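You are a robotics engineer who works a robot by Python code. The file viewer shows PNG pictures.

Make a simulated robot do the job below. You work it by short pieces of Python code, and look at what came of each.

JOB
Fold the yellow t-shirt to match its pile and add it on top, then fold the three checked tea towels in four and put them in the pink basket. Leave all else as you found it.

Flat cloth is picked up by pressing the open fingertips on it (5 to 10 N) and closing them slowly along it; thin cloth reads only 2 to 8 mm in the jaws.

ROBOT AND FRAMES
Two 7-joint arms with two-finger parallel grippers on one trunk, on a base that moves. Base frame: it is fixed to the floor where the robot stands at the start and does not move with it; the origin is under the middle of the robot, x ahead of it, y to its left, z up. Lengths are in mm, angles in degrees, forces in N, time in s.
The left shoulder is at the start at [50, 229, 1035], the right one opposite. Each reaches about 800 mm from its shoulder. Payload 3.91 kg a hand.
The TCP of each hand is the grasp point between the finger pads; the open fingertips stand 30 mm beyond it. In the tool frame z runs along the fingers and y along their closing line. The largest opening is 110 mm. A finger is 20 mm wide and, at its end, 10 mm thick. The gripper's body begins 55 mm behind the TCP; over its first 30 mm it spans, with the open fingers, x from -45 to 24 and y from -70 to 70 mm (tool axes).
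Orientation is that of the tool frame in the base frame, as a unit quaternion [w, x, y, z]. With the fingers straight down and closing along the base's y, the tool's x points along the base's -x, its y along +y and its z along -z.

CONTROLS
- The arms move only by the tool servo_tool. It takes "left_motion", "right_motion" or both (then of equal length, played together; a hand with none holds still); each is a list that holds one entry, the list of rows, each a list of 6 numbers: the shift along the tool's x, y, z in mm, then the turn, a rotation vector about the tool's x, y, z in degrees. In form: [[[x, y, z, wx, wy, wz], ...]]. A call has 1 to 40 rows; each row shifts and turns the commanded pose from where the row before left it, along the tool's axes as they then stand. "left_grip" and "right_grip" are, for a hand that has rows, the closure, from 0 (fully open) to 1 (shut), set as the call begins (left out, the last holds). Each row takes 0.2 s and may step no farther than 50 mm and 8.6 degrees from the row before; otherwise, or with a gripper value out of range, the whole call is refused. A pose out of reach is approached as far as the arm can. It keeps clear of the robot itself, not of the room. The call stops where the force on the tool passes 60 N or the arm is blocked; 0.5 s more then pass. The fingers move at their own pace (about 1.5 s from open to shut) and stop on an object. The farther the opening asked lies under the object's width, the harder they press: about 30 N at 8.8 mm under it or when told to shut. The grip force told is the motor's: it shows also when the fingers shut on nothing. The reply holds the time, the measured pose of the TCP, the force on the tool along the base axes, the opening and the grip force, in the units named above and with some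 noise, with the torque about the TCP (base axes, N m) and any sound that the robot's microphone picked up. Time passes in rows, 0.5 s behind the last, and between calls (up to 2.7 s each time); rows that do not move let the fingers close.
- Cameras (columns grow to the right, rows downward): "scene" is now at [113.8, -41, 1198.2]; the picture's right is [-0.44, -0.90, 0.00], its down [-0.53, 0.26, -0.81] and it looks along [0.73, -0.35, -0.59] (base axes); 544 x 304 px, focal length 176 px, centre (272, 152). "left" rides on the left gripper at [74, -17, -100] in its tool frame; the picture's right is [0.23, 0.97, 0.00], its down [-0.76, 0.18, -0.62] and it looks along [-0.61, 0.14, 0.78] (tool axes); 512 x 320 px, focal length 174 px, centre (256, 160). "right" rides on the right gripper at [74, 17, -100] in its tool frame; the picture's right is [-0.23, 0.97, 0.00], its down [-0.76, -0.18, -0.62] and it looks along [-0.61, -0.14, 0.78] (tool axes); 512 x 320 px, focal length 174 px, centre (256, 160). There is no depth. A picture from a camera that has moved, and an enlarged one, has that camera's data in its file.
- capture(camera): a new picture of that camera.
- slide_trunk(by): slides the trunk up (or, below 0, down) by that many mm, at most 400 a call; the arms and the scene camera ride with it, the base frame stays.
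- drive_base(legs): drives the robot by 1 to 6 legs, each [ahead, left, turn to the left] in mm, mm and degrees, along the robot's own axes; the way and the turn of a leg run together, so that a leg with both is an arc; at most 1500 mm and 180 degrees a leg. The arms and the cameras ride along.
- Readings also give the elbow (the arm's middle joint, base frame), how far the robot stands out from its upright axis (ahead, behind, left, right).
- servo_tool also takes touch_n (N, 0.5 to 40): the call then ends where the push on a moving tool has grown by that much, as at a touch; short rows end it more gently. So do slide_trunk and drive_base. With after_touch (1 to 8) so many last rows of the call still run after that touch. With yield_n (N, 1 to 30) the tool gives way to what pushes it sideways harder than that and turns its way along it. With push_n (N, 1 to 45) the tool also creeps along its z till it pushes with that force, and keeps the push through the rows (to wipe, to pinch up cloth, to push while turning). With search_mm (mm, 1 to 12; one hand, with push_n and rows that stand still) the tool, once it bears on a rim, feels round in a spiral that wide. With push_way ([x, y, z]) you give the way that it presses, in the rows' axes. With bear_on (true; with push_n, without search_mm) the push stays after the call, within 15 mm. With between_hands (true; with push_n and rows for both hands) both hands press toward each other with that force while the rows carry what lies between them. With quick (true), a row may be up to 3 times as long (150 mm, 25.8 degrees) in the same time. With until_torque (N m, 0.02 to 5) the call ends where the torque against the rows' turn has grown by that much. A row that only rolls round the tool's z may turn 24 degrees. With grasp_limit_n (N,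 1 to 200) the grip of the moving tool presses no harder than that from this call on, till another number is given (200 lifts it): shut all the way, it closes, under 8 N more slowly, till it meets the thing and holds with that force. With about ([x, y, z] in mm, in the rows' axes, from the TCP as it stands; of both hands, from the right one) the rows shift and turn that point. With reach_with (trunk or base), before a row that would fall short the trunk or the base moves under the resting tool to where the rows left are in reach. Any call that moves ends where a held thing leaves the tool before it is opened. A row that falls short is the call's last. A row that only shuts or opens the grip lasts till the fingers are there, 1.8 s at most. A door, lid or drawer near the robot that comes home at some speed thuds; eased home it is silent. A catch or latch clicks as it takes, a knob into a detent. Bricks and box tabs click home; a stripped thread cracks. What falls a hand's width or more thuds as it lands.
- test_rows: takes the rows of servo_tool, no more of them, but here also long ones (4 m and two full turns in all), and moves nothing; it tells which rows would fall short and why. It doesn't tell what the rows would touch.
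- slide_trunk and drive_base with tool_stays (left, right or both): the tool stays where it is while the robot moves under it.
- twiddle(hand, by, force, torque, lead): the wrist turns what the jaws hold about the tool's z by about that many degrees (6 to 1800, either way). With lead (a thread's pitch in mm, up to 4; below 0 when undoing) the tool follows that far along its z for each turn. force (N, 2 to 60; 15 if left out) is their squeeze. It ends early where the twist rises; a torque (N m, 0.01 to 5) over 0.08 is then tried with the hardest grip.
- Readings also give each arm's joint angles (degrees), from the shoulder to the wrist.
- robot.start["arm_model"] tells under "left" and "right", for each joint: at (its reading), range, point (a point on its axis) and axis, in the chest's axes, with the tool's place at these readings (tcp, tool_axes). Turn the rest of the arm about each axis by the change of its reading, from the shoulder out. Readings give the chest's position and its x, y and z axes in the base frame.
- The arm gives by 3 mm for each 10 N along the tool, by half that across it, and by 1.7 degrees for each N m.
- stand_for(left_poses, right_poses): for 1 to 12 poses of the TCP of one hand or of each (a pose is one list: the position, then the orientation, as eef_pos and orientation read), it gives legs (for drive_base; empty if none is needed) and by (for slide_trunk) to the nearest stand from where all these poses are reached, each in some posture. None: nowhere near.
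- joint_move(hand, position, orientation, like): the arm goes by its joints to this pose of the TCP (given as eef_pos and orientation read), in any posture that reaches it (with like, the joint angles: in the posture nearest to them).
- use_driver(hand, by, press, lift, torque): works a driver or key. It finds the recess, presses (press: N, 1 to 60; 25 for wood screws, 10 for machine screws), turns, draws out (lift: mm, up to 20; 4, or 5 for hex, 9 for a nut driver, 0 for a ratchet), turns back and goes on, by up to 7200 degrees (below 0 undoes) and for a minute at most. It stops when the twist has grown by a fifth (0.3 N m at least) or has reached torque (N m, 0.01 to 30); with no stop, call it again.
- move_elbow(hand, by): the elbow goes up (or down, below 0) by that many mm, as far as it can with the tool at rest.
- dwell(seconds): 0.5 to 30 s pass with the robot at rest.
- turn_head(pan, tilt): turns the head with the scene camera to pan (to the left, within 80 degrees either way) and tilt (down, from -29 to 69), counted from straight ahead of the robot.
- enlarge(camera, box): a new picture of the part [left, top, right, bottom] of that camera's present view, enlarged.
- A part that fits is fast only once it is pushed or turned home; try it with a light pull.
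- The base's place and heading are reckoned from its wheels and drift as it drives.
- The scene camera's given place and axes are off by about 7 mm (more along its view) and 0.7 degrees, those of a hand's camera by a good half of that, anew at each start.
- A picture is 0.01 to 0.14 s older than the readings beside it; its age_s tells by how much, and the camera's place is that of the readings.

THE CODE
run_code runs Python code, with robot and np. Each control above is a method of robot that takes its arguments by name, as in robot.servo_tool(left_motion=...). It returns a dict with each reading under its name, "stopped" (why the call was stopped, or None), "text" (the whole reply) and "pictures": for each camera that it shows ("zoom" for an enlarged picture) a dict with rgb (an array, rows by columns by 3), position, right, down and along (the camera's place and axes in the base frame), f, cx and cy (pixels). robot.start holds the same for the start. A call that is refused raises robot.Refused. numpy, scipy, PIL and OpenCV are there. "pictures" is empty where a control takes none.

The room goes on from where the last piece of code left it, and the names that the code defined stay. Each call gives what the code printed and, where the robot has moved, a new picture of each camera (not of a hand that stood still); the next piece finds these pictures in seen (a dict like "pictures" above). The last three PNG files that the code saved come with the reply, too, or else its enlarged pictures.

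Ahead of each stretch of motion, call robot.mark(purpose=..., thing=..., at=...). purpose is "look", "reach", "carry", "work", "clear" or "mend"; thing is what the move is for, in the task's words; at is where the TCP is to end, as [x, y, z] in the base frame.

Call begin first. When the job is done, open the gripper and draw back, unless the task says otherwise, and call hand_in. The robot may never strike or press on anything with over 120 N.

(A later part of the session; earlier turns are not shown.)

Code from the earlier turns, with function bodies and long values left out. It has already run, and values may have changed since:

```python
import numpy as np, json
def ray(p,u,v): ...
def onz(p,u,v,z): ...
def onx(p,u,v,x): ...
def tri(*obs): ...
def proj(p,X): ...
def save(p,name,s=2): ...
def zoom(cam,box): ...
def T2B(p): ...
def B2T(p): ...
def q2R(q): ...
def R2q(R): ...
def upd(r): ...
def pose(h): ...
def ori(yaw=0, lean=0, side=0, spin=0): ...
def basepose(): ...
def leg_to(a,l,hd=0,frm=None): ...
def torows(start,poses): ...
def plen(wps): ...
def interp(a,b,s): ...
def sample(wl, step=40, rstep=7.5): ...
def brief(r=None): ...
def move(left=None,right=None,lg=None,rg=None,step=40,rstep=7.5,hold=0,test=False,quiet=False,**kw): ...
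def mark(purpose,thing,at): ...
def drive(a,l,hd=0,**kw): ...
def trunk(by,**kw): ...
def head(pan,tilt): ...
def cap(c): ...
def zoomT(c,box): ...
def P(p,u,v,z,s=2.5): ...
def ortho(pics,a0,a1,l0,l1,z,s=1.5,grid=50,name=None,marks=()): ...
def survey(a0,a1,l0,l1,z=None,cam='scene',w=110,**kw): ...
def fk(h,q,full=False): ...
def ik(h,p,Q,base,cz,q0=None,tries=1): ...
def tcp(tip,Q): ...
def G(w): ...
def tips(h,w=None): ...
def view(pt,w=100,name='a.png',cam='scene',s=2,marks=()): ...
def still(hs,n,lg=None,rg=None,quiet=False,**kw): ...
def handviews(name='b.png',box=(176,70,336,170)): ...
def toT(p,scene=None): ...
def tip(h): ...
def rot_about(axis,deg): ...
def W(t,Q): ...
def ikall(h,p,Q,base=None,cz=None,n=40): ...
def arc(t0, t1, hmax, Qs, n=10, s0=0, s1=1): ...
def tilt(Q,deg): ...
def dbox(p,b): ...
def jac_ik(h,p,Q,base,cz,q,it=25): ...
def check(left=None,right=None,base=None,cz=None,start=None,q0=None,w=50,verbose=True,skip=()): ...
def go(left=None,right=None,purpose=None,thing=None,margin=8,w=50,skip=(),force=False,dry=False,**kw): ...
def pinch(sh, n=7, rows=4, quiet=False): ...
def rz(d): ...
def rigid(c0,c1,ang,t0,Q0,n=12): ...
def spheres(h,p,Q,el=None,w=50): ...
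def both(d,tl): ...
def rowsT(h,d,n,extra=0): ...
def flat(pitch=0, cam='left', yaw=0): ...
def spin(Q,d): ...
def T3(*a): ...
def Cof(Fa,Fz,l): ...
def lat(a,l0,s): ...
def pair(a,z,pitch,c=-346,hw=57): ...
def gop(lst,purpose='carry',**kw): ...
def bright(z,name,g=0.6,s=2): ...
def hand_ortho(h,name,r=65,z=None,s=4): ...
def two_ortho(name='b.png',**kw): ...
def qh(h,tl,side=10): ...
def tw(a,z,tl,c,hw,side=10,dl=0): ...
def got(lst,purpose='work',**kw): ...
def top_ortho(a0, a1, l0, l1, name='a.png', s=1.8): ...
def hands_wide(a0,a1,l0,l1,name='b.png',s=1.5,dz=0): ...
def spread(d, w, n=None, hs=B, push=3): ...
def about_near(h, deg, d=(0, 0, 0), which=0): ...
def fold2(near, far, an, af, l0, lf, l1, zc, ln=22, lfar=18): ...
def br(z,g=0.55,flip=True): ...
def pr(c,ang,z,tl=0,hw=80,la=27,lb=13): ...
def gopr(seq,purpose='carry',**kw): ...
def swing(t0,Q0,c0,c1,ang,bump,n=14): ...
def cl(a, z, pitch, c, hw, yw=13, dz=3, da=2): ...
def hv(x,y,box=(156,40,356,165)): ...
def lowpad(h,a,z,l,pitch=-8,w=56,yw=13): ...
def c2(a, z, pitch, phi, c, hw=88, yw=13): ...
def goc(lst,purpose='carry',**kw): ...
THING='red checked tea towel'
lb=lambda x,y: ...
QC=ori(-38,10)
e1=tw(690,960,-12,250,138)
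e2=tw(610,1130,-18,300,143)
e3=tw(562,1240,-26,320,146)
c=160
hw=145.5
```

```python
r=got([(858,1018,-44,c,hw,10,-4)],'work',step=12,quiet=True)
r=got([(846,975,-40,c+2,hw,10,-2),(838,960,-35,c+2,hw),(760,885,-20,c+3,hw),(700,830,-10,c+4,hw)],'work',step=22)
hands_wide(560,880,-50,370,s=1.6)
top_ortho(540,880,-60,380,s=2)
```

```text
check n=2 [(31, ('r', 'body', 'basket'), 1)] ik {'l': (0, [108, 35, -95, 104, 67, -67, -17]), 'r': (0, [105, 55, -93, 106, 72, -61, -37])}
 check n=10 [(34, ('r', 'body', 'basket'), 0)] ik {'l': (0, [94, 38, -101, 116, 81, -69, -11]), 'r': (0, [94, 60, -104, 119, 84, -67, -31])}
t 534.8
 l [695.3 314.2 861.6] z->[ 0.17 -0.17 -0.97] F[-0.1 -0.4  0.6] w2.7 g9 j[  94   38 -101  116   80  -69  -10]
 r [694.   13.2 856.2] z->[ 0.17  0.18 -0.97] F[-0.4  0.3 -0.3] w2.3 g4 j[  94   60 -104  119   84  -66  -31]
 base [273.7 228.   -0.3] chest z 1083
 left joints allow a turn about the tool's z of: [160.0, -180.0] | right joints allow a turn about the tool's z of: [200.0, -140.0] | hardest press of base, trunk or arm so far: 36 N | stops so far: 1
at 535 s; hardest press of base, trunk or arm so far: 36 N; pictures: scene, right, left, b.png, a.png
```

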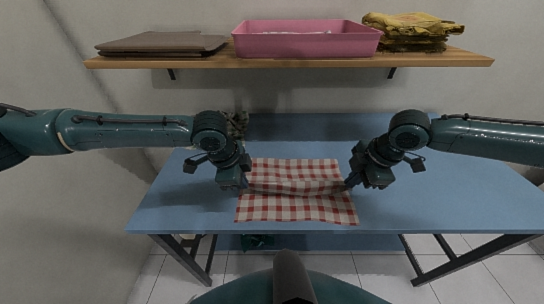

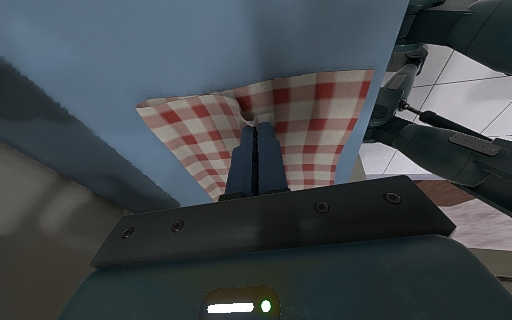

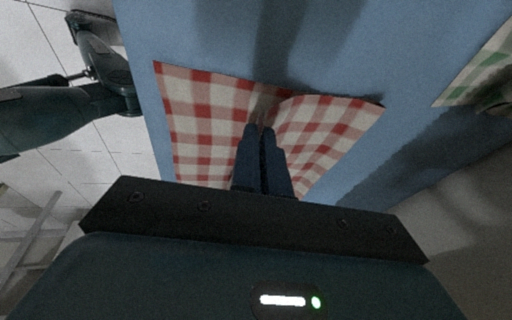

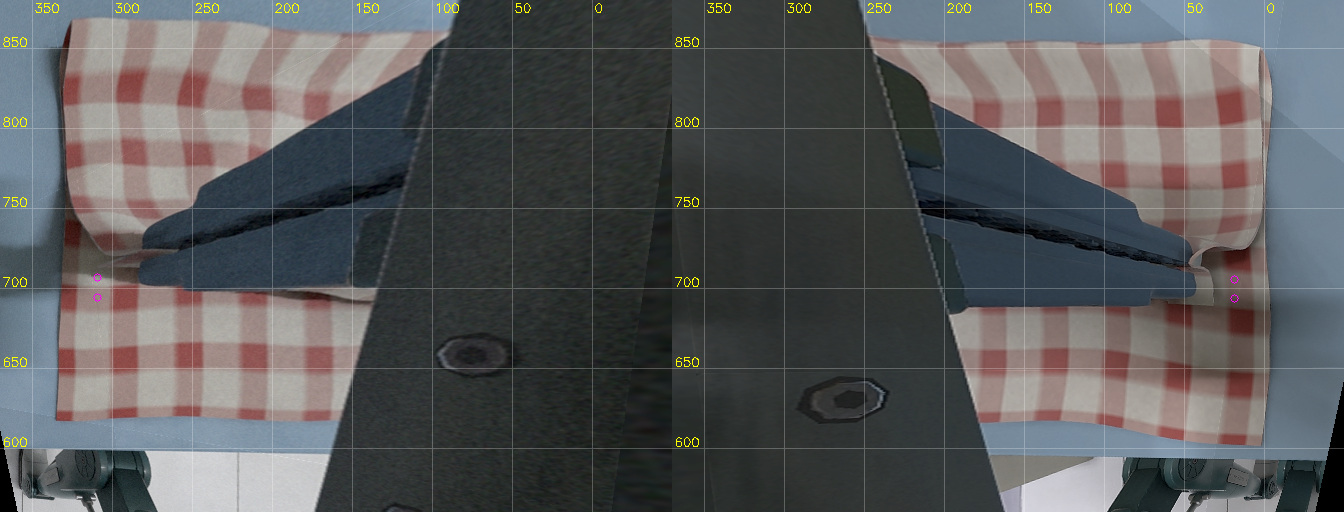

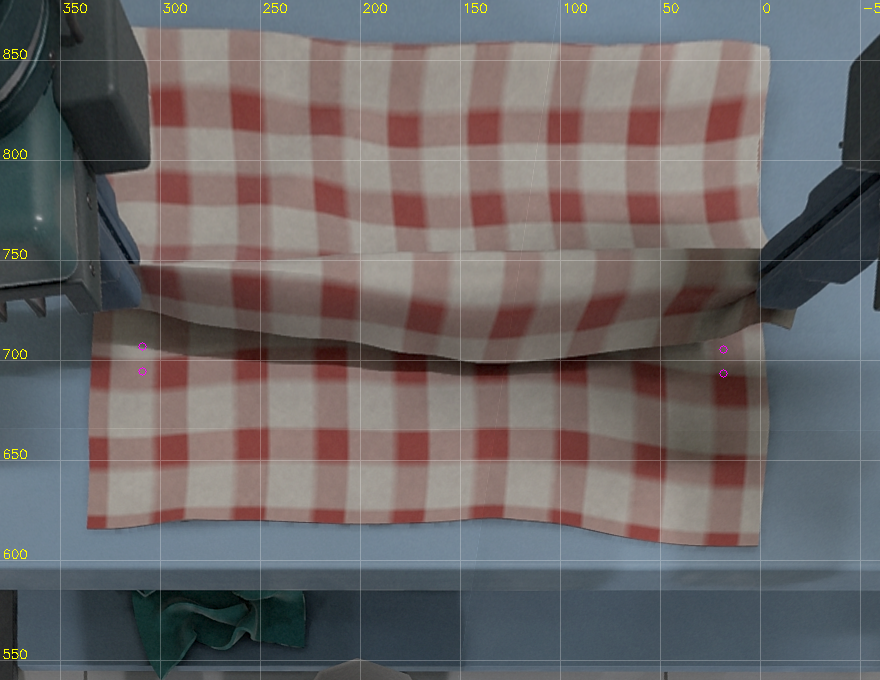

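```python
r=got([(670,803,-4,166,hw,10,5),(659,789,0,166,hw,10,6)],'work',step=14,quiet=True)
r=spread([-19,0,0],40,push=5)
print(tip('left'),tip('right'))
handviews(box=(156,50,356,175))
top_ortho(540,880,-60,380,s=2)
```

```text
check n=3 [] ik {'l': (0, [89, 38, -103, 114, 86, -68, -13]), 'r': (0, [90, 60, -107, 120, 87, -67, -31])}
t 539.5
 l [645.6 315.9 817.6] z->[ 0.   -0.17 -0.98] F[ 0.6 -0.6  1.9] w39.9 g0 j[  88   39 -103  118   83  -68  -10]
 r [634.2  16.5 810.7] z->[-0.    0.17 -0.99] F[-1.6 -0.1  2.9] w40.0 g0 j[  89   62 -106  124   85  -67  -29]
 base [273.7 228.   -0.3] chest z 1083
 left joints allow a turn about the tool's z of: [160.0, -180.0] | right joints allow a turn about the tool's z of: [200.0, -140.0] | hardest press of base, trunk or arm so far: 36 N | stops so far: 1
[645.69411877 310.67878767 788.0563477 ] [634.22453081  21.64212625 781.14948915]
at 540 s; hardest press of base, trunk or arm so far: 36 N; pictures: scene, right, left, b.png, a.png
```

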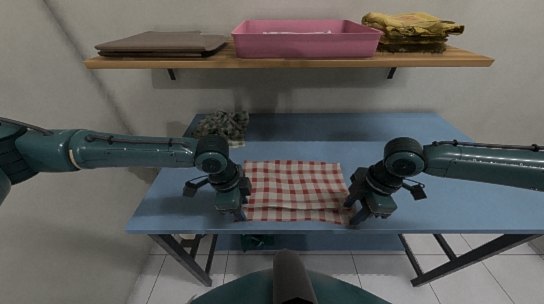

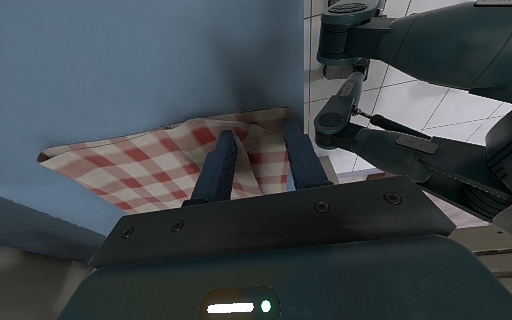

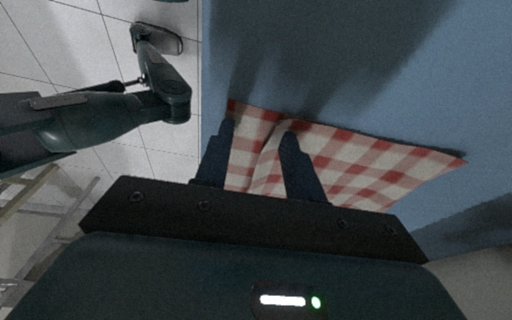

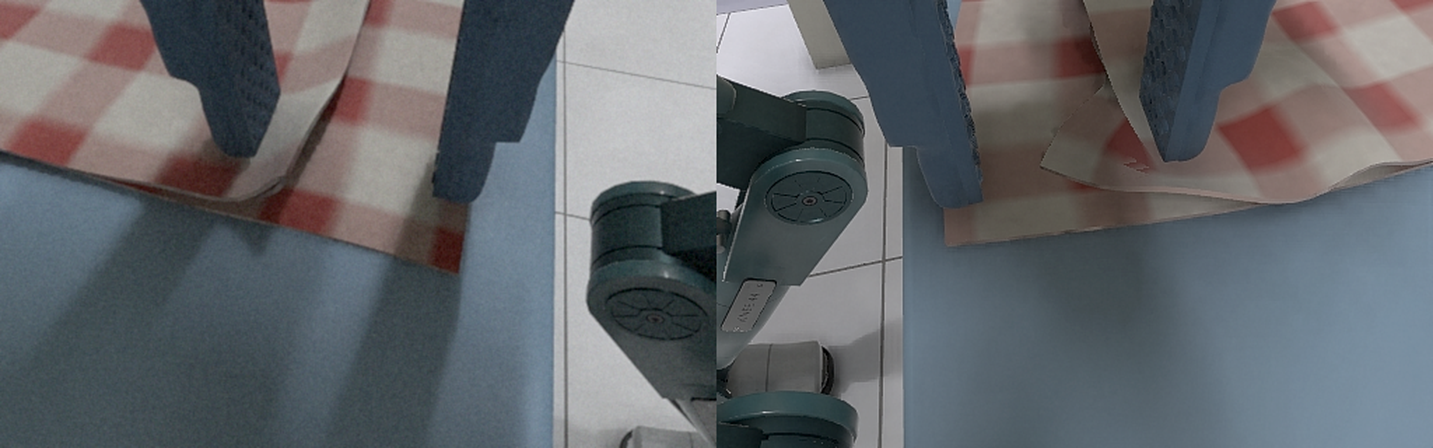

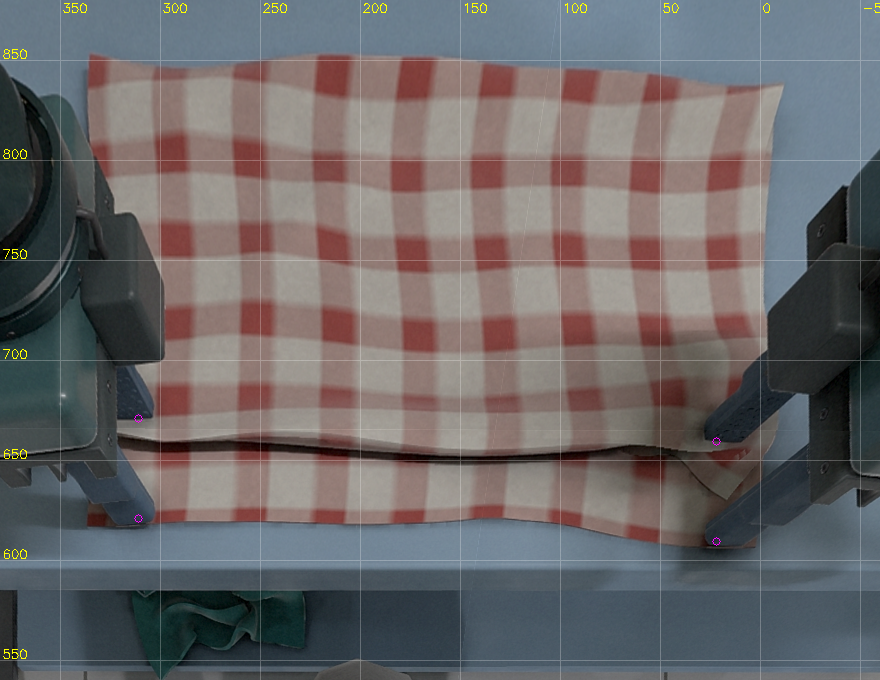

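```python
mark('mend',THING,[665,310,788])
r=spread([20,0,0],80,push=4)
QL,QR=qh('left',0,10),qh('right',0,10)
r=go([W([664,313,808],QL),W([646,317,806],QL)],[W([653,19,801],QR),W([633,16,800],QR)],'mend',w=30,step=8,lg=G(40),rg=G(40),quiet=True)
two_ortho(name='b.png')
```

```text
t 542.7
 l [665.8 315.3 816.7] z->[ 0.01 -0.18 -0.98] F[-1.2 -0.4  4. ] w79.7 g0 j[  88   38 -102  114   84  -68  -13]
 r [654.4  16.1 810.1] z->[ 0.    0.17 -0.98] F[-2.2  0.1  4.3] w80.0 g0 j[  88   60 -105  119   86  -67  -31]
 base [273.7 228.   -0.3] chest z 1083
 left joints allow a turn about the tool's z of: [160.0, -180.0] | right joints allow a turn about the tool's z of: [200.0, -140.0] | hardest press of base, trunk or arm so far: 36 N | stops so far: 1
 check n=2 [] ik {'l': (0, [90, 41, -102, 120, 86, -70, -11]), 'r': (0, [91, 64, -105, 125, 87, -70, -30])}
at 544 s; hardest press of base, trunk or arm so far: 36 N; pictures: scene, right, left, b.png
```

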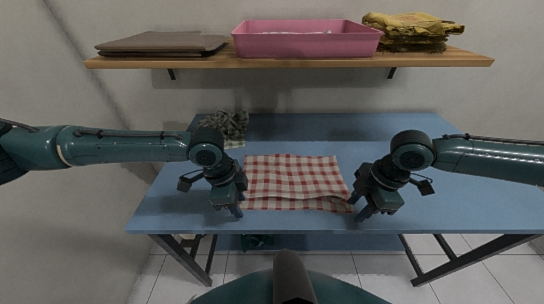

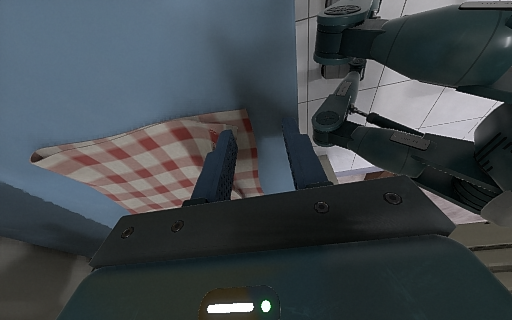

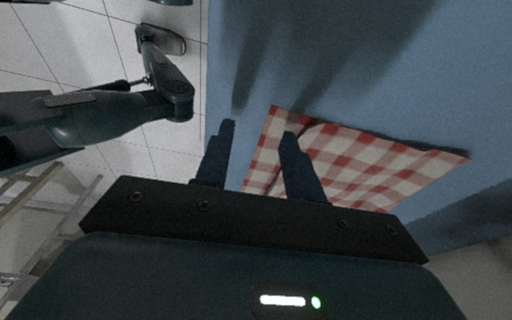

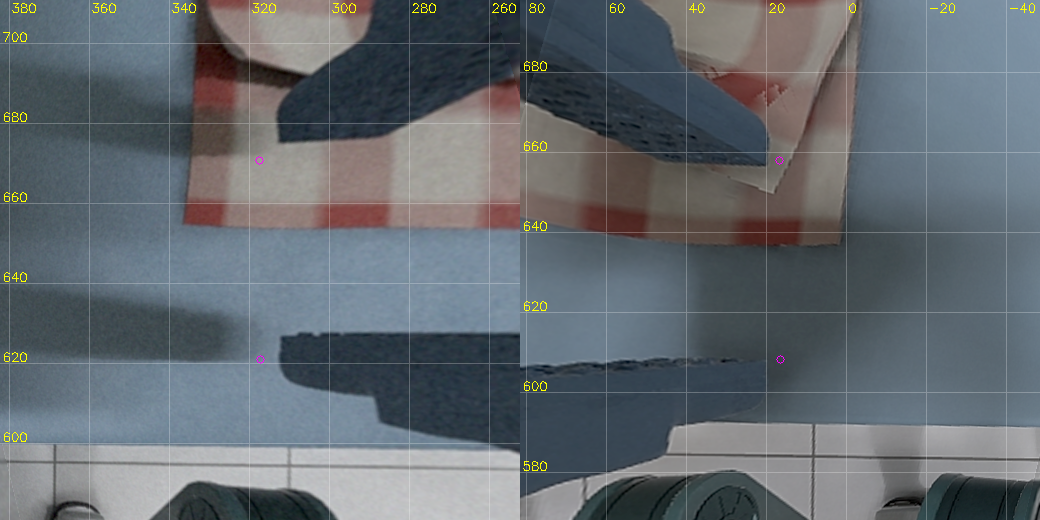

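```python
z=zoomT('left',[260,90,380,165]);save((255*(np.asarray(z['rgb'])/255.)**0.7).astype(np.uint8)[::-1,::-1],'a.png',2)
z=zoomT('right',[150,90,290,178]);save((255*(np.asarray(z['rgb'])/255.)**0.7).astype(np.uint8)[::-1,::-1],'b.png',2)
top_ortho(590,920,-40,360,name='c.png',s=2.4)
```

```text
at 544 s; hardest press of base, trunk or arm so far: 36 N; pictures: a.png, b.png, c.png
```

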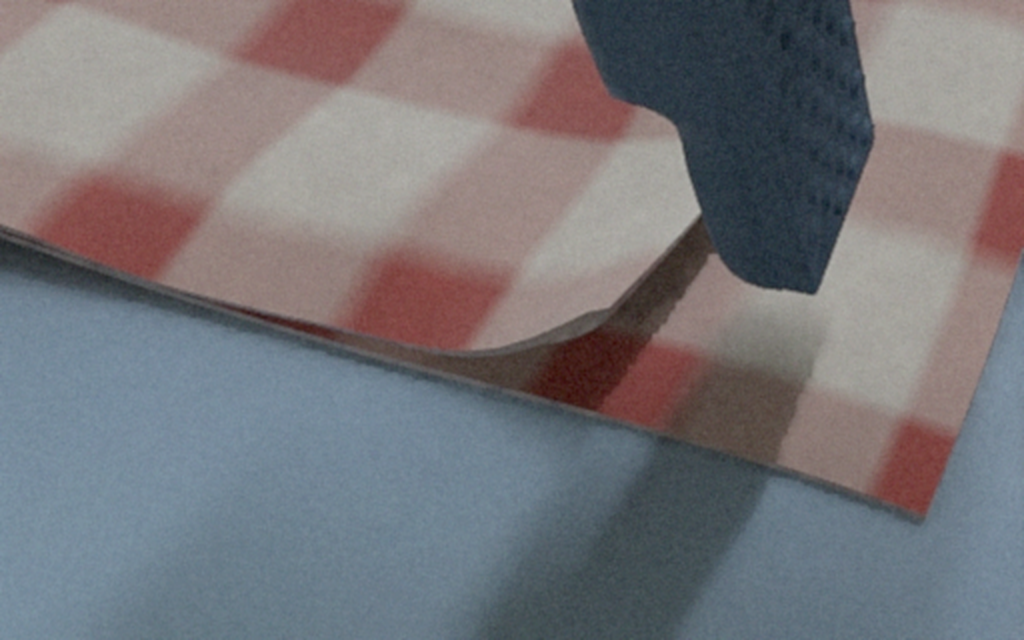

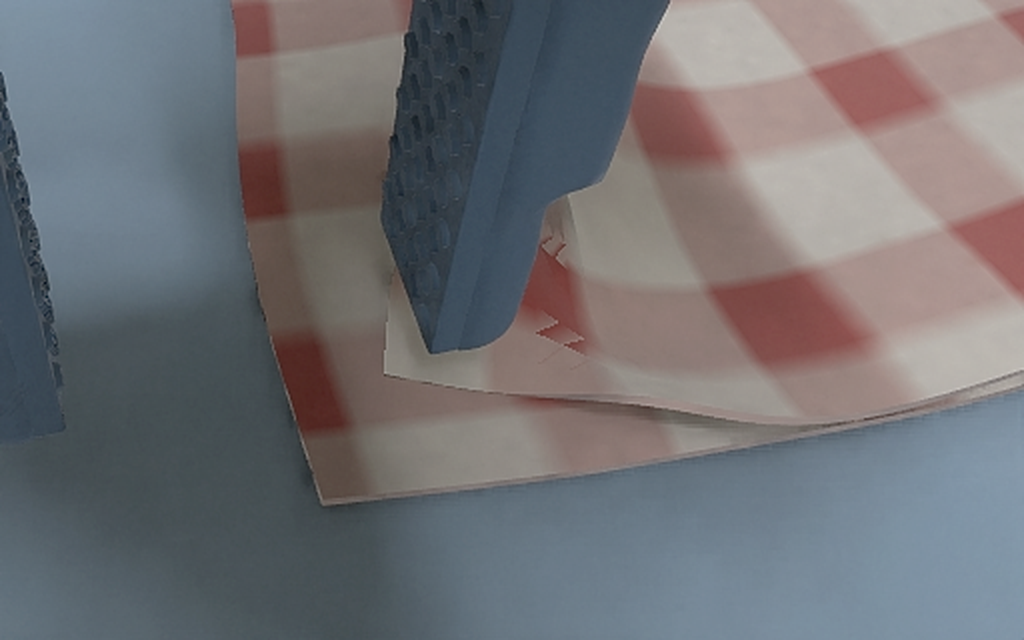

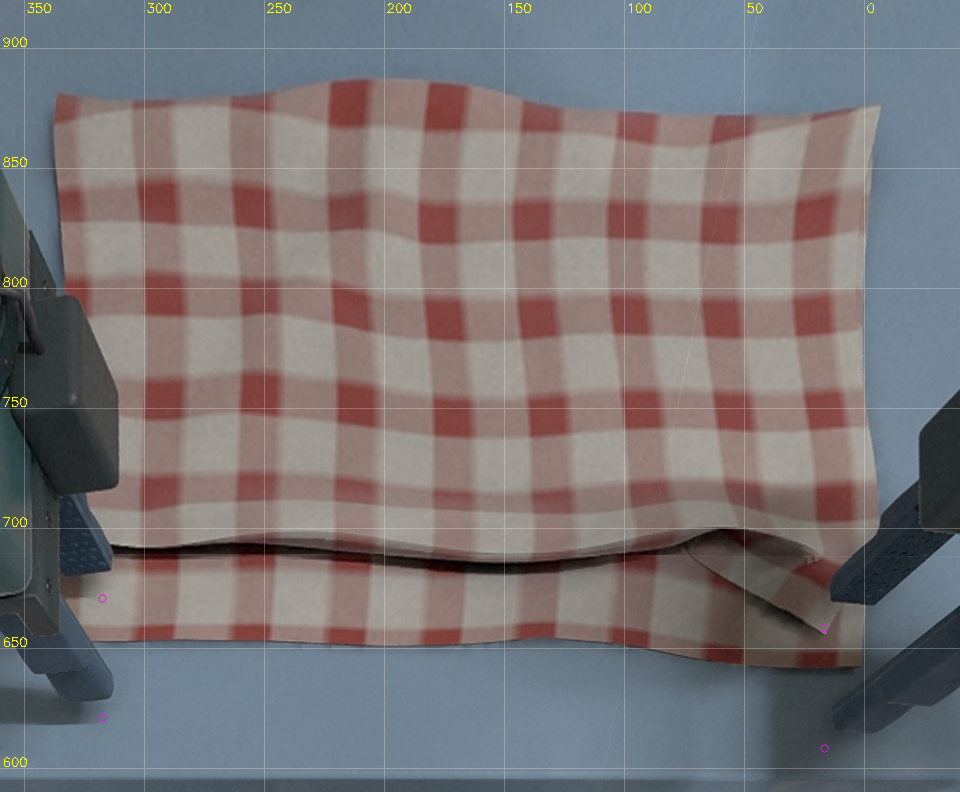

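```python
r=go([W([668,318,806],QL),W([670,319,790],QL)],[W([680,25,800],QR),W([682,26,787],QR)],'mend',w=20,step=9,lg=G(16),quiet=True)
r=go([W([686,319,789.5],QL)],None,'mend',w=24,step=6,lg=G(48),quiet=True)
r=pinch({'right':[17,0,0]},n=6)
handviews(box=(156,50,356,175))
```

```text
check n=3 [] ik {'l': (0, [87, 39, -102, 114, 85, -69, -15]), 'r': (0, [88, 56, -103, 113, 89, -69, -34])}
 check n=1 [] ik {'l': (0, [87, 38, -101, 110, 86, -69, -18])}
t 550.3
 l [685.5 323.8 819. ] z->[-0.   -0.17 -0.99] F[-0.2 -0.3  0.8] w47.7 g0 j[  88   38 -102  110   87  -69  -18]
 r [698.2  22.6 810.1] z->[ 0.    0.17 -0.99] F[-1.9  0.1  4.6] w8.3 g21 j[  88   54 -103  109   89  -68  -36]
 base [273.7 228.   -0.3] chest z 1083
 right joints allow a turn about the tool's z of: [200.0, -130.0] | hardest press of base, trunk or arm so far: 36 N | stops so far: 1
at 550 s; hardest press of base, trunk or arm so far: 36 N; pictures: scene, right, left, b.png
```

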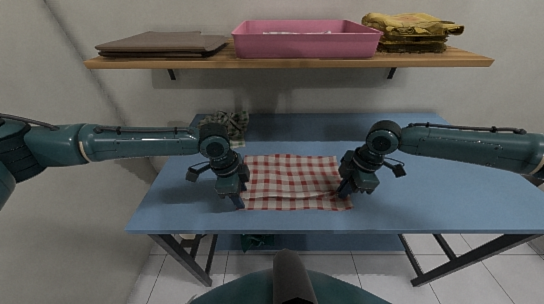

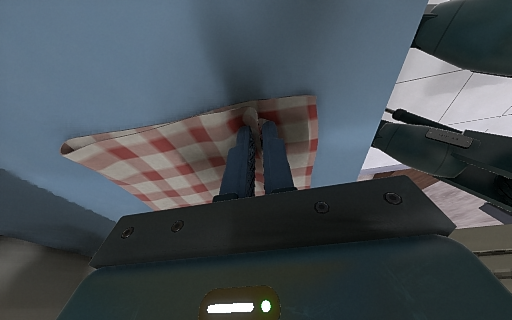

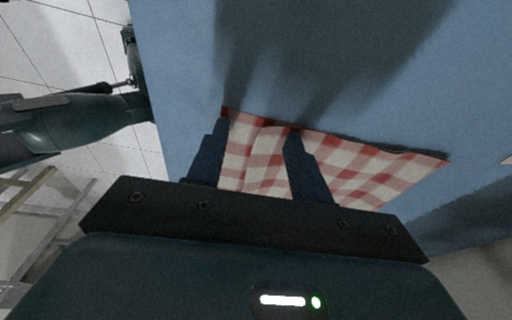

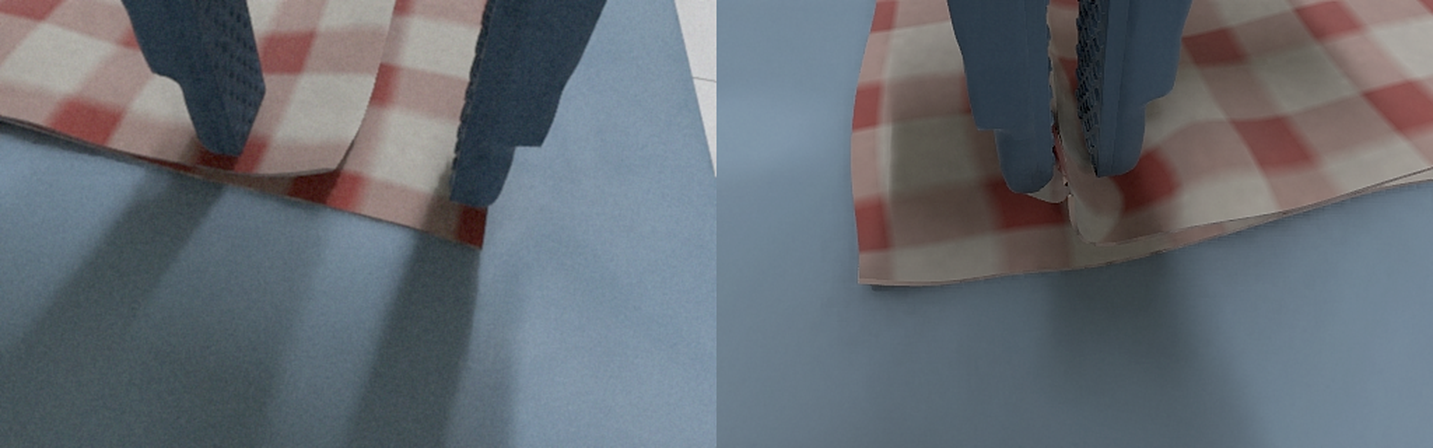

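```python
p,Q=about_near('left',-12,d=(2,0,0))
r=go([(p,Q)],None,'mend',w=24,quiet=True)
still(('left',),5,push_n=3,quiet=True)
tr=tip('right')
r=go(None,[W(tr+[5,-8,25],QR),W([735,-35,822],QR)],'mend',w=6,step=15)
top_ortho(590,920,-80,360,name='a.png',s=2.2)
handviews(box=(156,50,356,175))
```

```text
check n=2 [] ik {'l': (0, [89, 40, -104, 120, 71, -66, -7])}
 check n=4 [] ik {'r': (0, [92, 58, -101, 100, 97, -74, -50])}
t 554.1
 l [682.  323.3 821.5] z->[ 0.21 -0.17 -0.96] F[-0.3  0.   1.4] w47.7 g0 j[  88   40 -104  119   70  -66   -7]
 r [735.  -40.6 848.7] z->[-0.01  0.17 -0.99] F[-0.4  0.3 -0.3] w3.6 g7 j[ 90  58 -99 100  96 -75 -50]
 base [273.7 228.   -0.3] chest z 1083
 right joints allow a turn about the tool's z of: [220.0, -120.0] | hardest press of base, trunk or arm so far: 36 N | stops so far: 1
at 554 s; hardest press of base, trunk or arm so far: 36 N; pictures: scene, right, left, a.png, b.png
```

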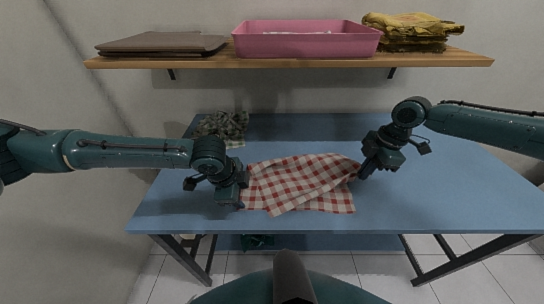

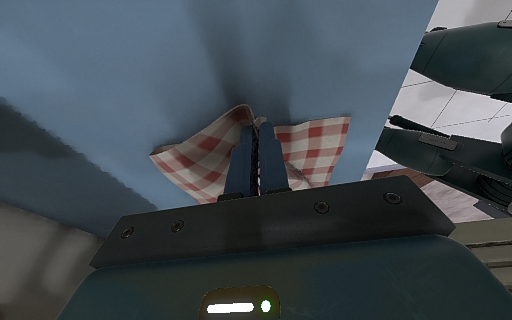

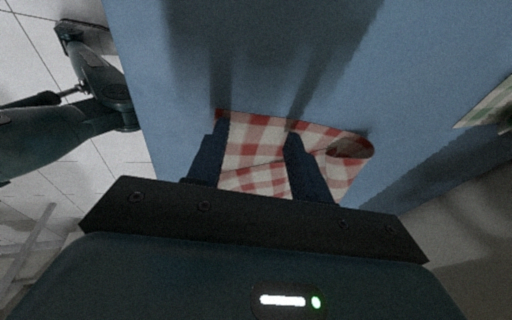

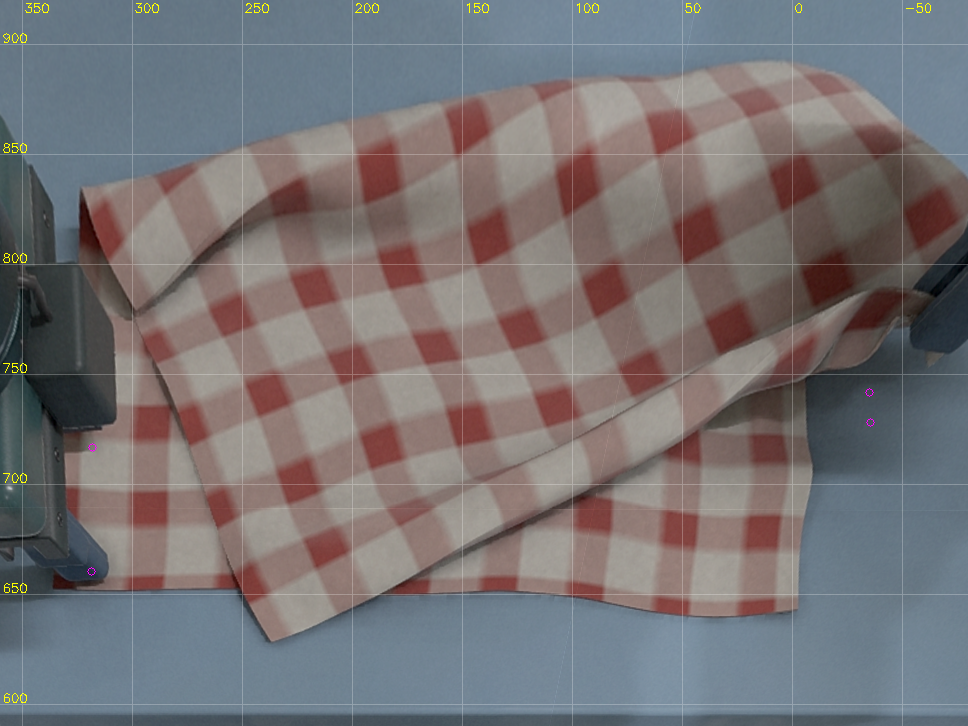

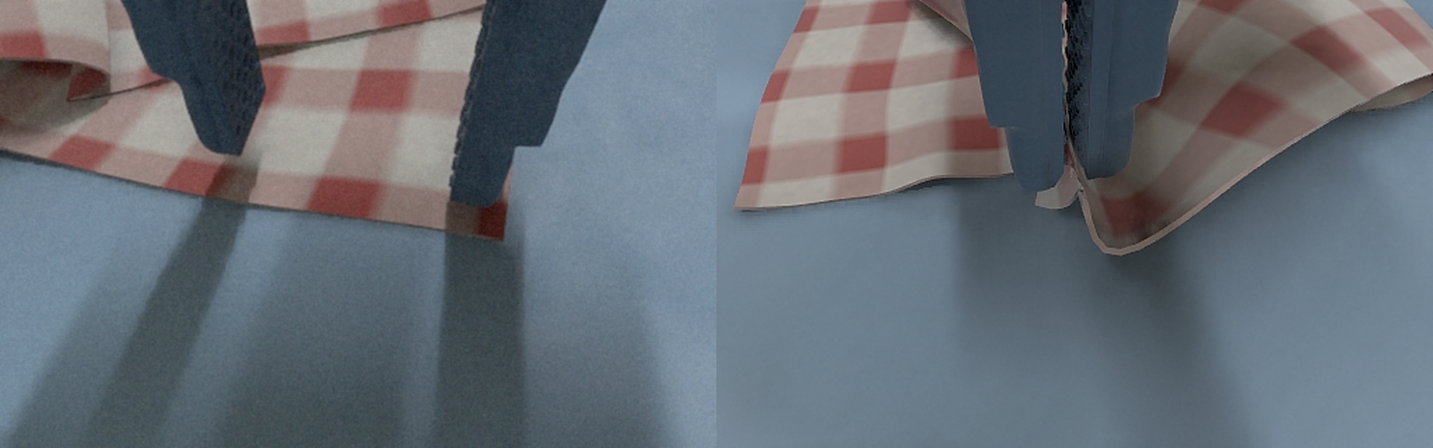

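```python
QC=ori(-67,10)
go([W([686,316,815],pose('left')[1]),W([664,240,812],QC),W([661,233,794],QC)],None,'reach',w=20,step=20,quiet=True,lg=G(40))
r=pinch({'left':[16.5,7,0]},n=6)
handviews(box=(156,50,356,175))
```

```text
check n=6 [] ik {'l': (0, [86, 24, -99, 111, 79, -72, 22])}
t 559.4
 l [675.2 242.3 816.2] z->[ 0.06 -0.16 -0.98] F[-1.7 -1.2  5.1] w3.9 g30 j[ 85  24 -99 108  79 -71  18]
 r [734.9 -40.6 848.8] z->[-0.    0.18 -0.98] F[-0.2  0.6 -0.4] w3.6 g7 j[ 90  58 -99 100  97 -75 -50]
 base [273.7 228.   -0.3] chest z 1083
 left joints allow a turn about the tool's z of: [190.0, -160.0] | hardest press of base, trunk or arm so far: 36 N | stops so far: 1
at 559 s; hardest press of base, trunk or arm so far: 36 N; pictures: scene, left, b.png
```

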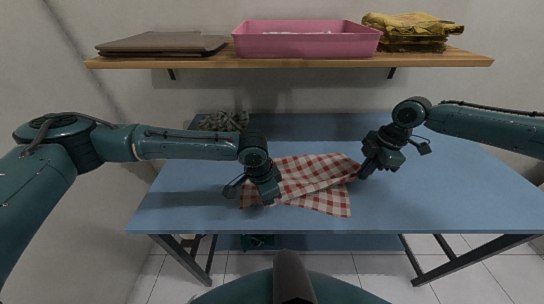

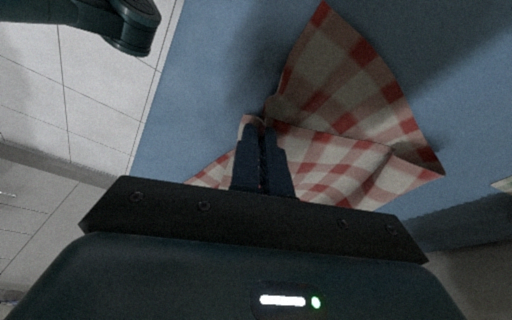

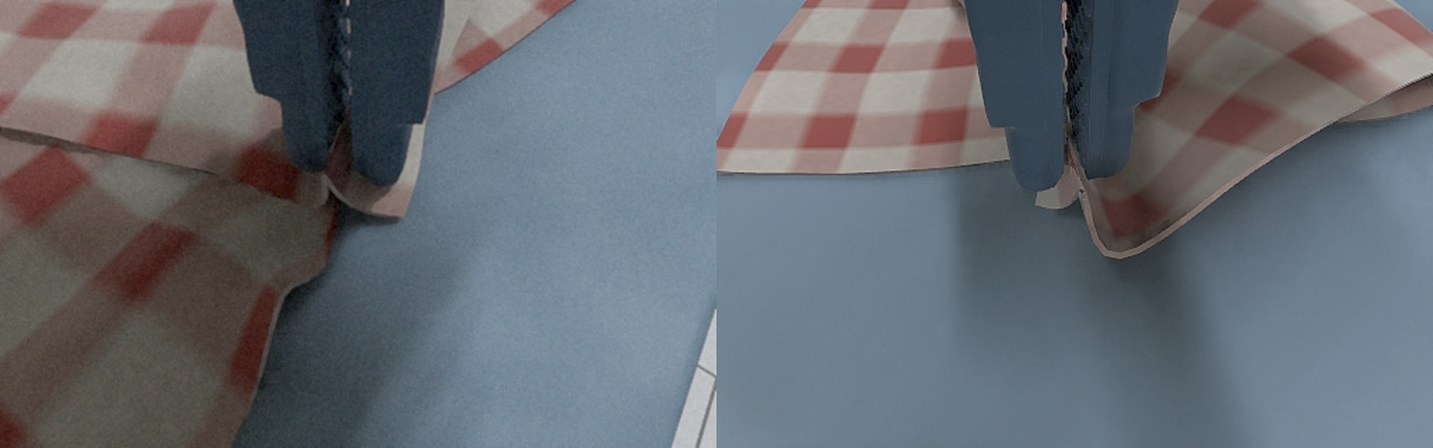

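```python
go(None,[W([700,20,815],QR),W([668,48,800],QR),W([668,48,788],QR)],'mend',w=6,step=20,quiet=True)
still(('right',),5,push_n=7,bear_on=True,quiet=True)
tl=tip('left');QC=pose('left')[1]
still(('left',),3,grasp_limit_n=1.5)
r=go([W(tl+[0,5,8],QC),W(tl+[5,45,30],QC)],None,'mend',w=6,step=8)
handviews(box=(156,50,356,175))
```

```text
check n=5 [] ik {'r': (0, [87, 54, -102, 117, 87, -69, -28])}
t 563.1
 l [675.5 242.7 816.3] z->[ 0.07 -0.16 -0.98] F[-1.  -0.9  4. ] w5.6 g4 j[ 85  25 -99 108  79 -71  18]
 r [668.3  44.  809.9] z->[-0.    0.18 -0.98] F[-1.4 -1.5  7.1] w3.6 g7 j[  87   54 -103  116   86  -68  -28]
 base [273.7 228.   -0.3] chest z 1082
 left joints allow a turn about the tool's z of: [190.0, -160.0] | hardest press of base, trunk or arm so far: 36 N | stops so far: 1
 check n=3 [] ik {'l': (0, [88, 33, -97, 112, 83, -73, 13])}
t 565.0
 l [680.3 288.3 844.2] z->[ 0.07 -0.16 -0.98] F[-0.1 -0.6  0.4] w5.7 g4 j[ 88  33 -97 112  83 -73  14]
 r [668.4  43.9 809.9] z->[-0.    0.18 -0.98] F[-1.6 -1.3  7. ] w3.5 g7 j[  87   54 -103  116   87  -68  -28]
 base [273.7 228.   -0.3] chest z 1082
 left joints allow a turn about the tool's z of: [180.0, -160.0] | hardest press of base, trunk or arm so far: 36 N | stops so far: 1
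at 565 s; hardest press of base, trunk or arm so far: 36 N; pictures: scene, right, left, b.png
```

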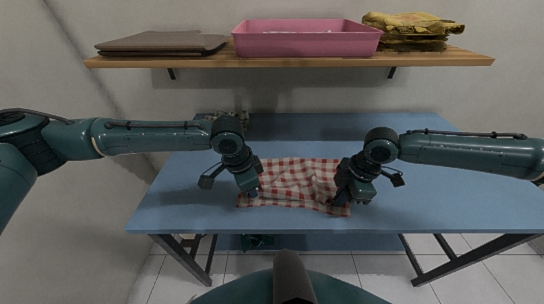

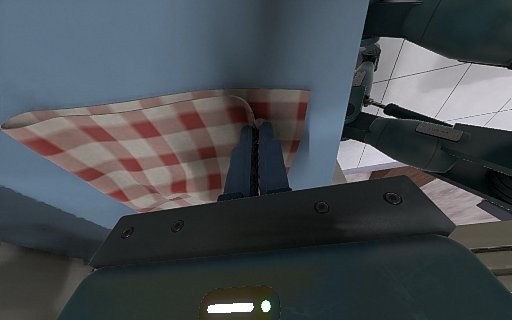

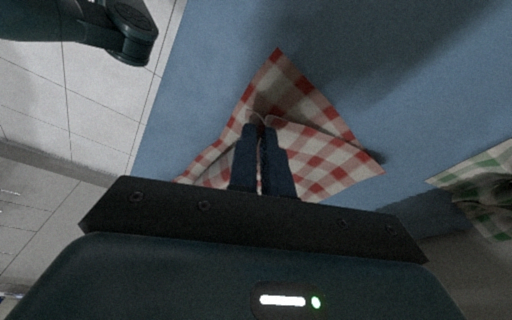

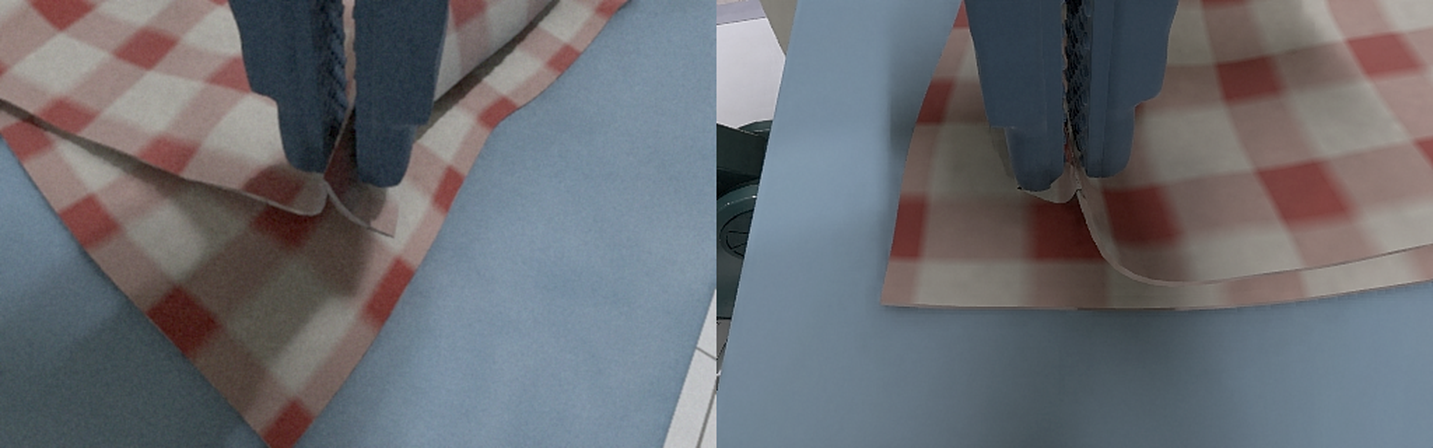

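```python
top_ortho(590,920,-40,380,name='a.png',s=2.2)
hands_wide(590,920,-40,380,s=1.5)
```

```text
at 565 s; hardest press of base, trunk or arm so far: 36 N; pictures: a.png, b.png
```

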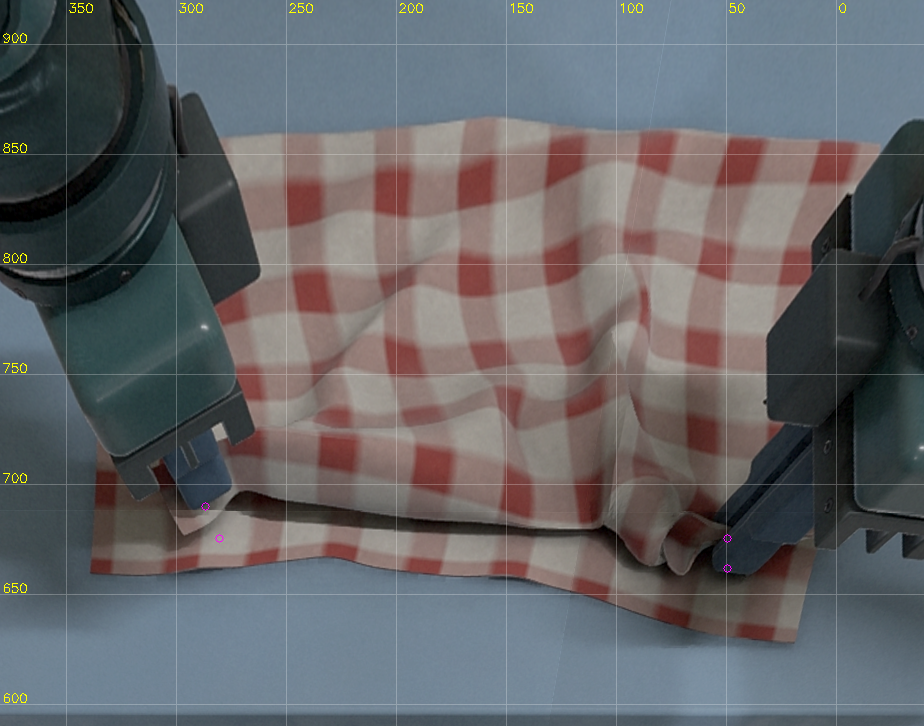

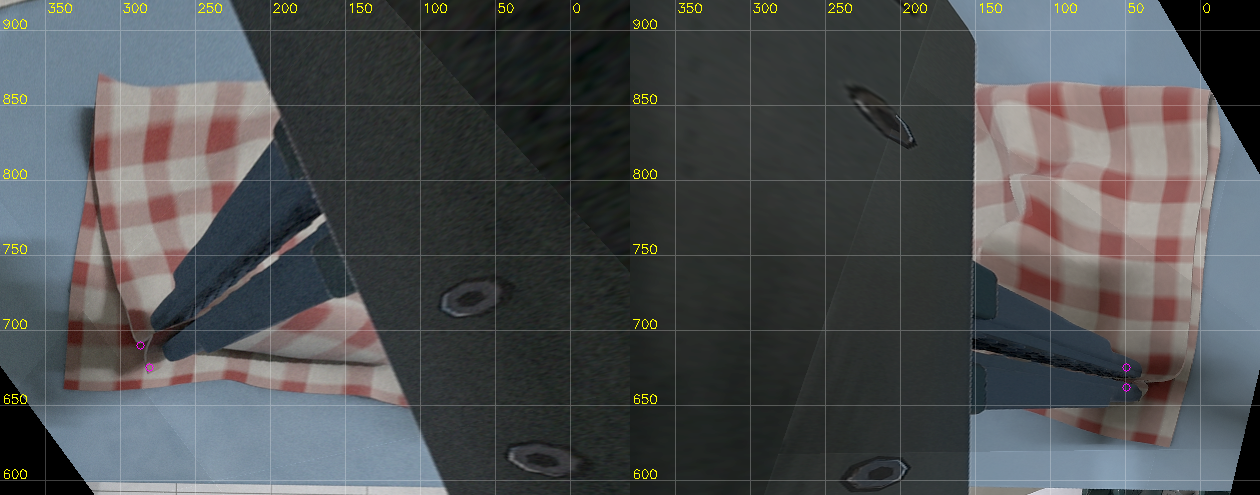

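```python
def twr(a,c,z,tl,hw,ang=-6,side=12):
    Rr=rz(ang);cc=np.array([a,c,z],float)
    return W(cc+Rr@[0,hw,3],Rr@qh('left',tl,side)),W(cc+Rr@[0,-hw,-3],Rr@qh('right',tl,side))
def gtr(lst,purpose='work',**kw):
    P_=[twr(*x) for x in lst];return go([p[0] for p in P_],[p[1] for p in P_],purpose,**{'w':4,**kw})
r=gtr([(700,172,835,-5,132),(790,164,925,-28,142),(848,158,968,-43,143),(850,158,955,-42,143),(775,168,878,-10,143),(722,175,835,22,142),(700,178,818,36,141)],'mend',step=24)
top_ortho(590,920,-40,380,name='a.png',s=2.2)
handviews(box=(116,20,396,195))
```

```text
check n=24 [(13, ('l', 'wrist', 'shelf'), 21), (27, ('l', 'wrist', 'basket'), 20), (28, ('l', 'body', 'shelf'), 11), (32, ('l', 'body', 'basket'), 11)] ik {'l': (0, [83, 20, -94, 64, 119, -101, -47]), 'r': (0, [85, 41, -99, 80, 122, -94, -43])}
t 570.1
 l [733.  322.5 844.9] z->[-0.6  -0.14 -0.79] F[ 1.2 -1.1  0.4] w5.1 g2 j[  83   20  -94   64  119 -102  -47]
 r [701.3  31.1 835.9] z->[-0.55  0.26 -0.79] F[-0.6  0.  -0.4] w3.6 g7 j[ 84  41 -98  80 121 -95 -43]
 base [273.7 228.   -0.3] chest z 1080
 left joints allow a turn about the tool's z of: [130.0, -240.0] | right joints allow a turn about the tool's z of: [230.0, -130.0] | hardest press of base, trunk or arm so far: 36 N | stops so far: 1
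at 570 s; hardest press of base, trunk or arm so far: 36 N; pictures: scene, right, left, a.png, b.png
```

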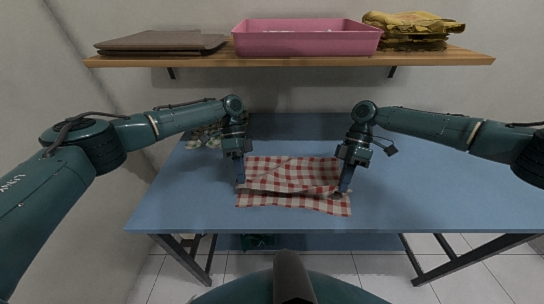

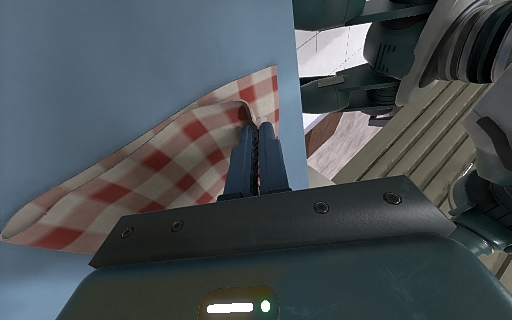

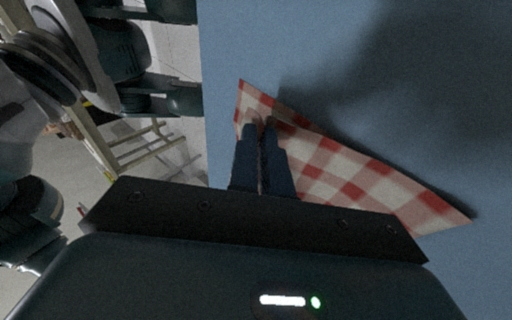

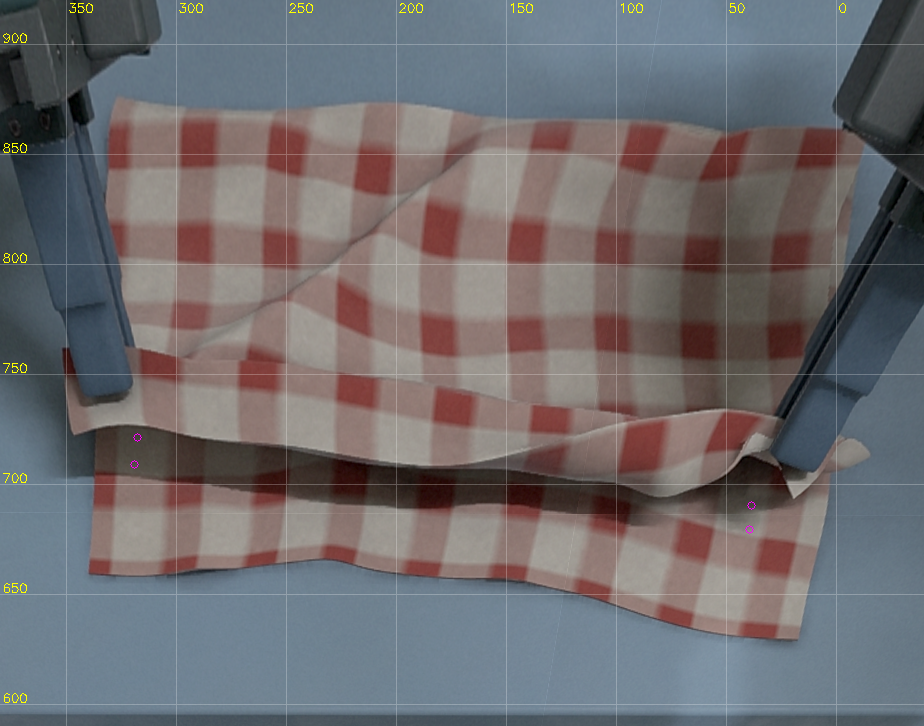

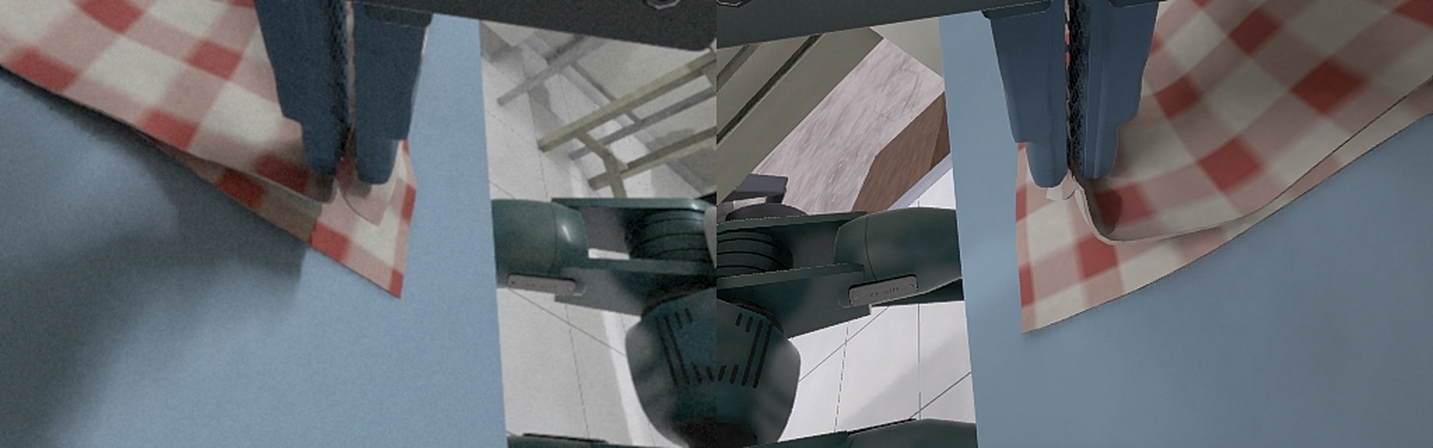

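```python
r=gtr([(693,179,798,34,141),(690,179,792,12,141)],'mend',step=10,quiet=True)
tl,tr=tip('left'),tip('right');Ql,Qr=pose('left')[1],pose('right')[1]
d=np.array([-17,2,3])
r=go([W(tl+d,Ql)],[W(tr+d,Qr)],'clear',w=20,step=6,lg=G(38),rg=G(38),hold=1,grasp_limit_n=200)
top_ortho(590,920,-40,380,name='a.png',s=2.2)
handviews(box=(156,50,356,175))
```

```text
check n=4 [] ik {'l': (0, [84, 34, -96, 94, 102, -79, -36]), 'r': (0, [86, 52, -100, 106, 101, -74, -33])}
 check n=1 [] ik {'l': (0, [85, 35, -96, 98, 101, -78, -33]), 'r': (0, [87, 54, -101, 110, 101, -73, -31])}
t 572.8
 l [694.6 326.9 826.9] z->[-0.22 -0.18 -0.96] F[ 0.3 -0.6  0.7] w38.1 g0 j[ 85  36 -96  99 101 -78 -33]
 r [664.4  32.8 820.7] z->[-0.18  0.22 -0.96] F[-0.4 -0.1 -0.1] w37.4 g0 j[  87   54 -101  110  100  -74  -31]
 base [273.7 228.   -0.3] chest z 1080
 left joints allow a turn about the tool's z of: [140.0, -210.0] | right joints allow a turn about the tool's z of: [200.0, -140.0] | hardest press of base, trunk or arm so far: 36 N | stops so far: 1
at 573 s; hardest press of base, trunk or arm so far: 36 N; pictures: scene, right, left, a.png, b.png
```

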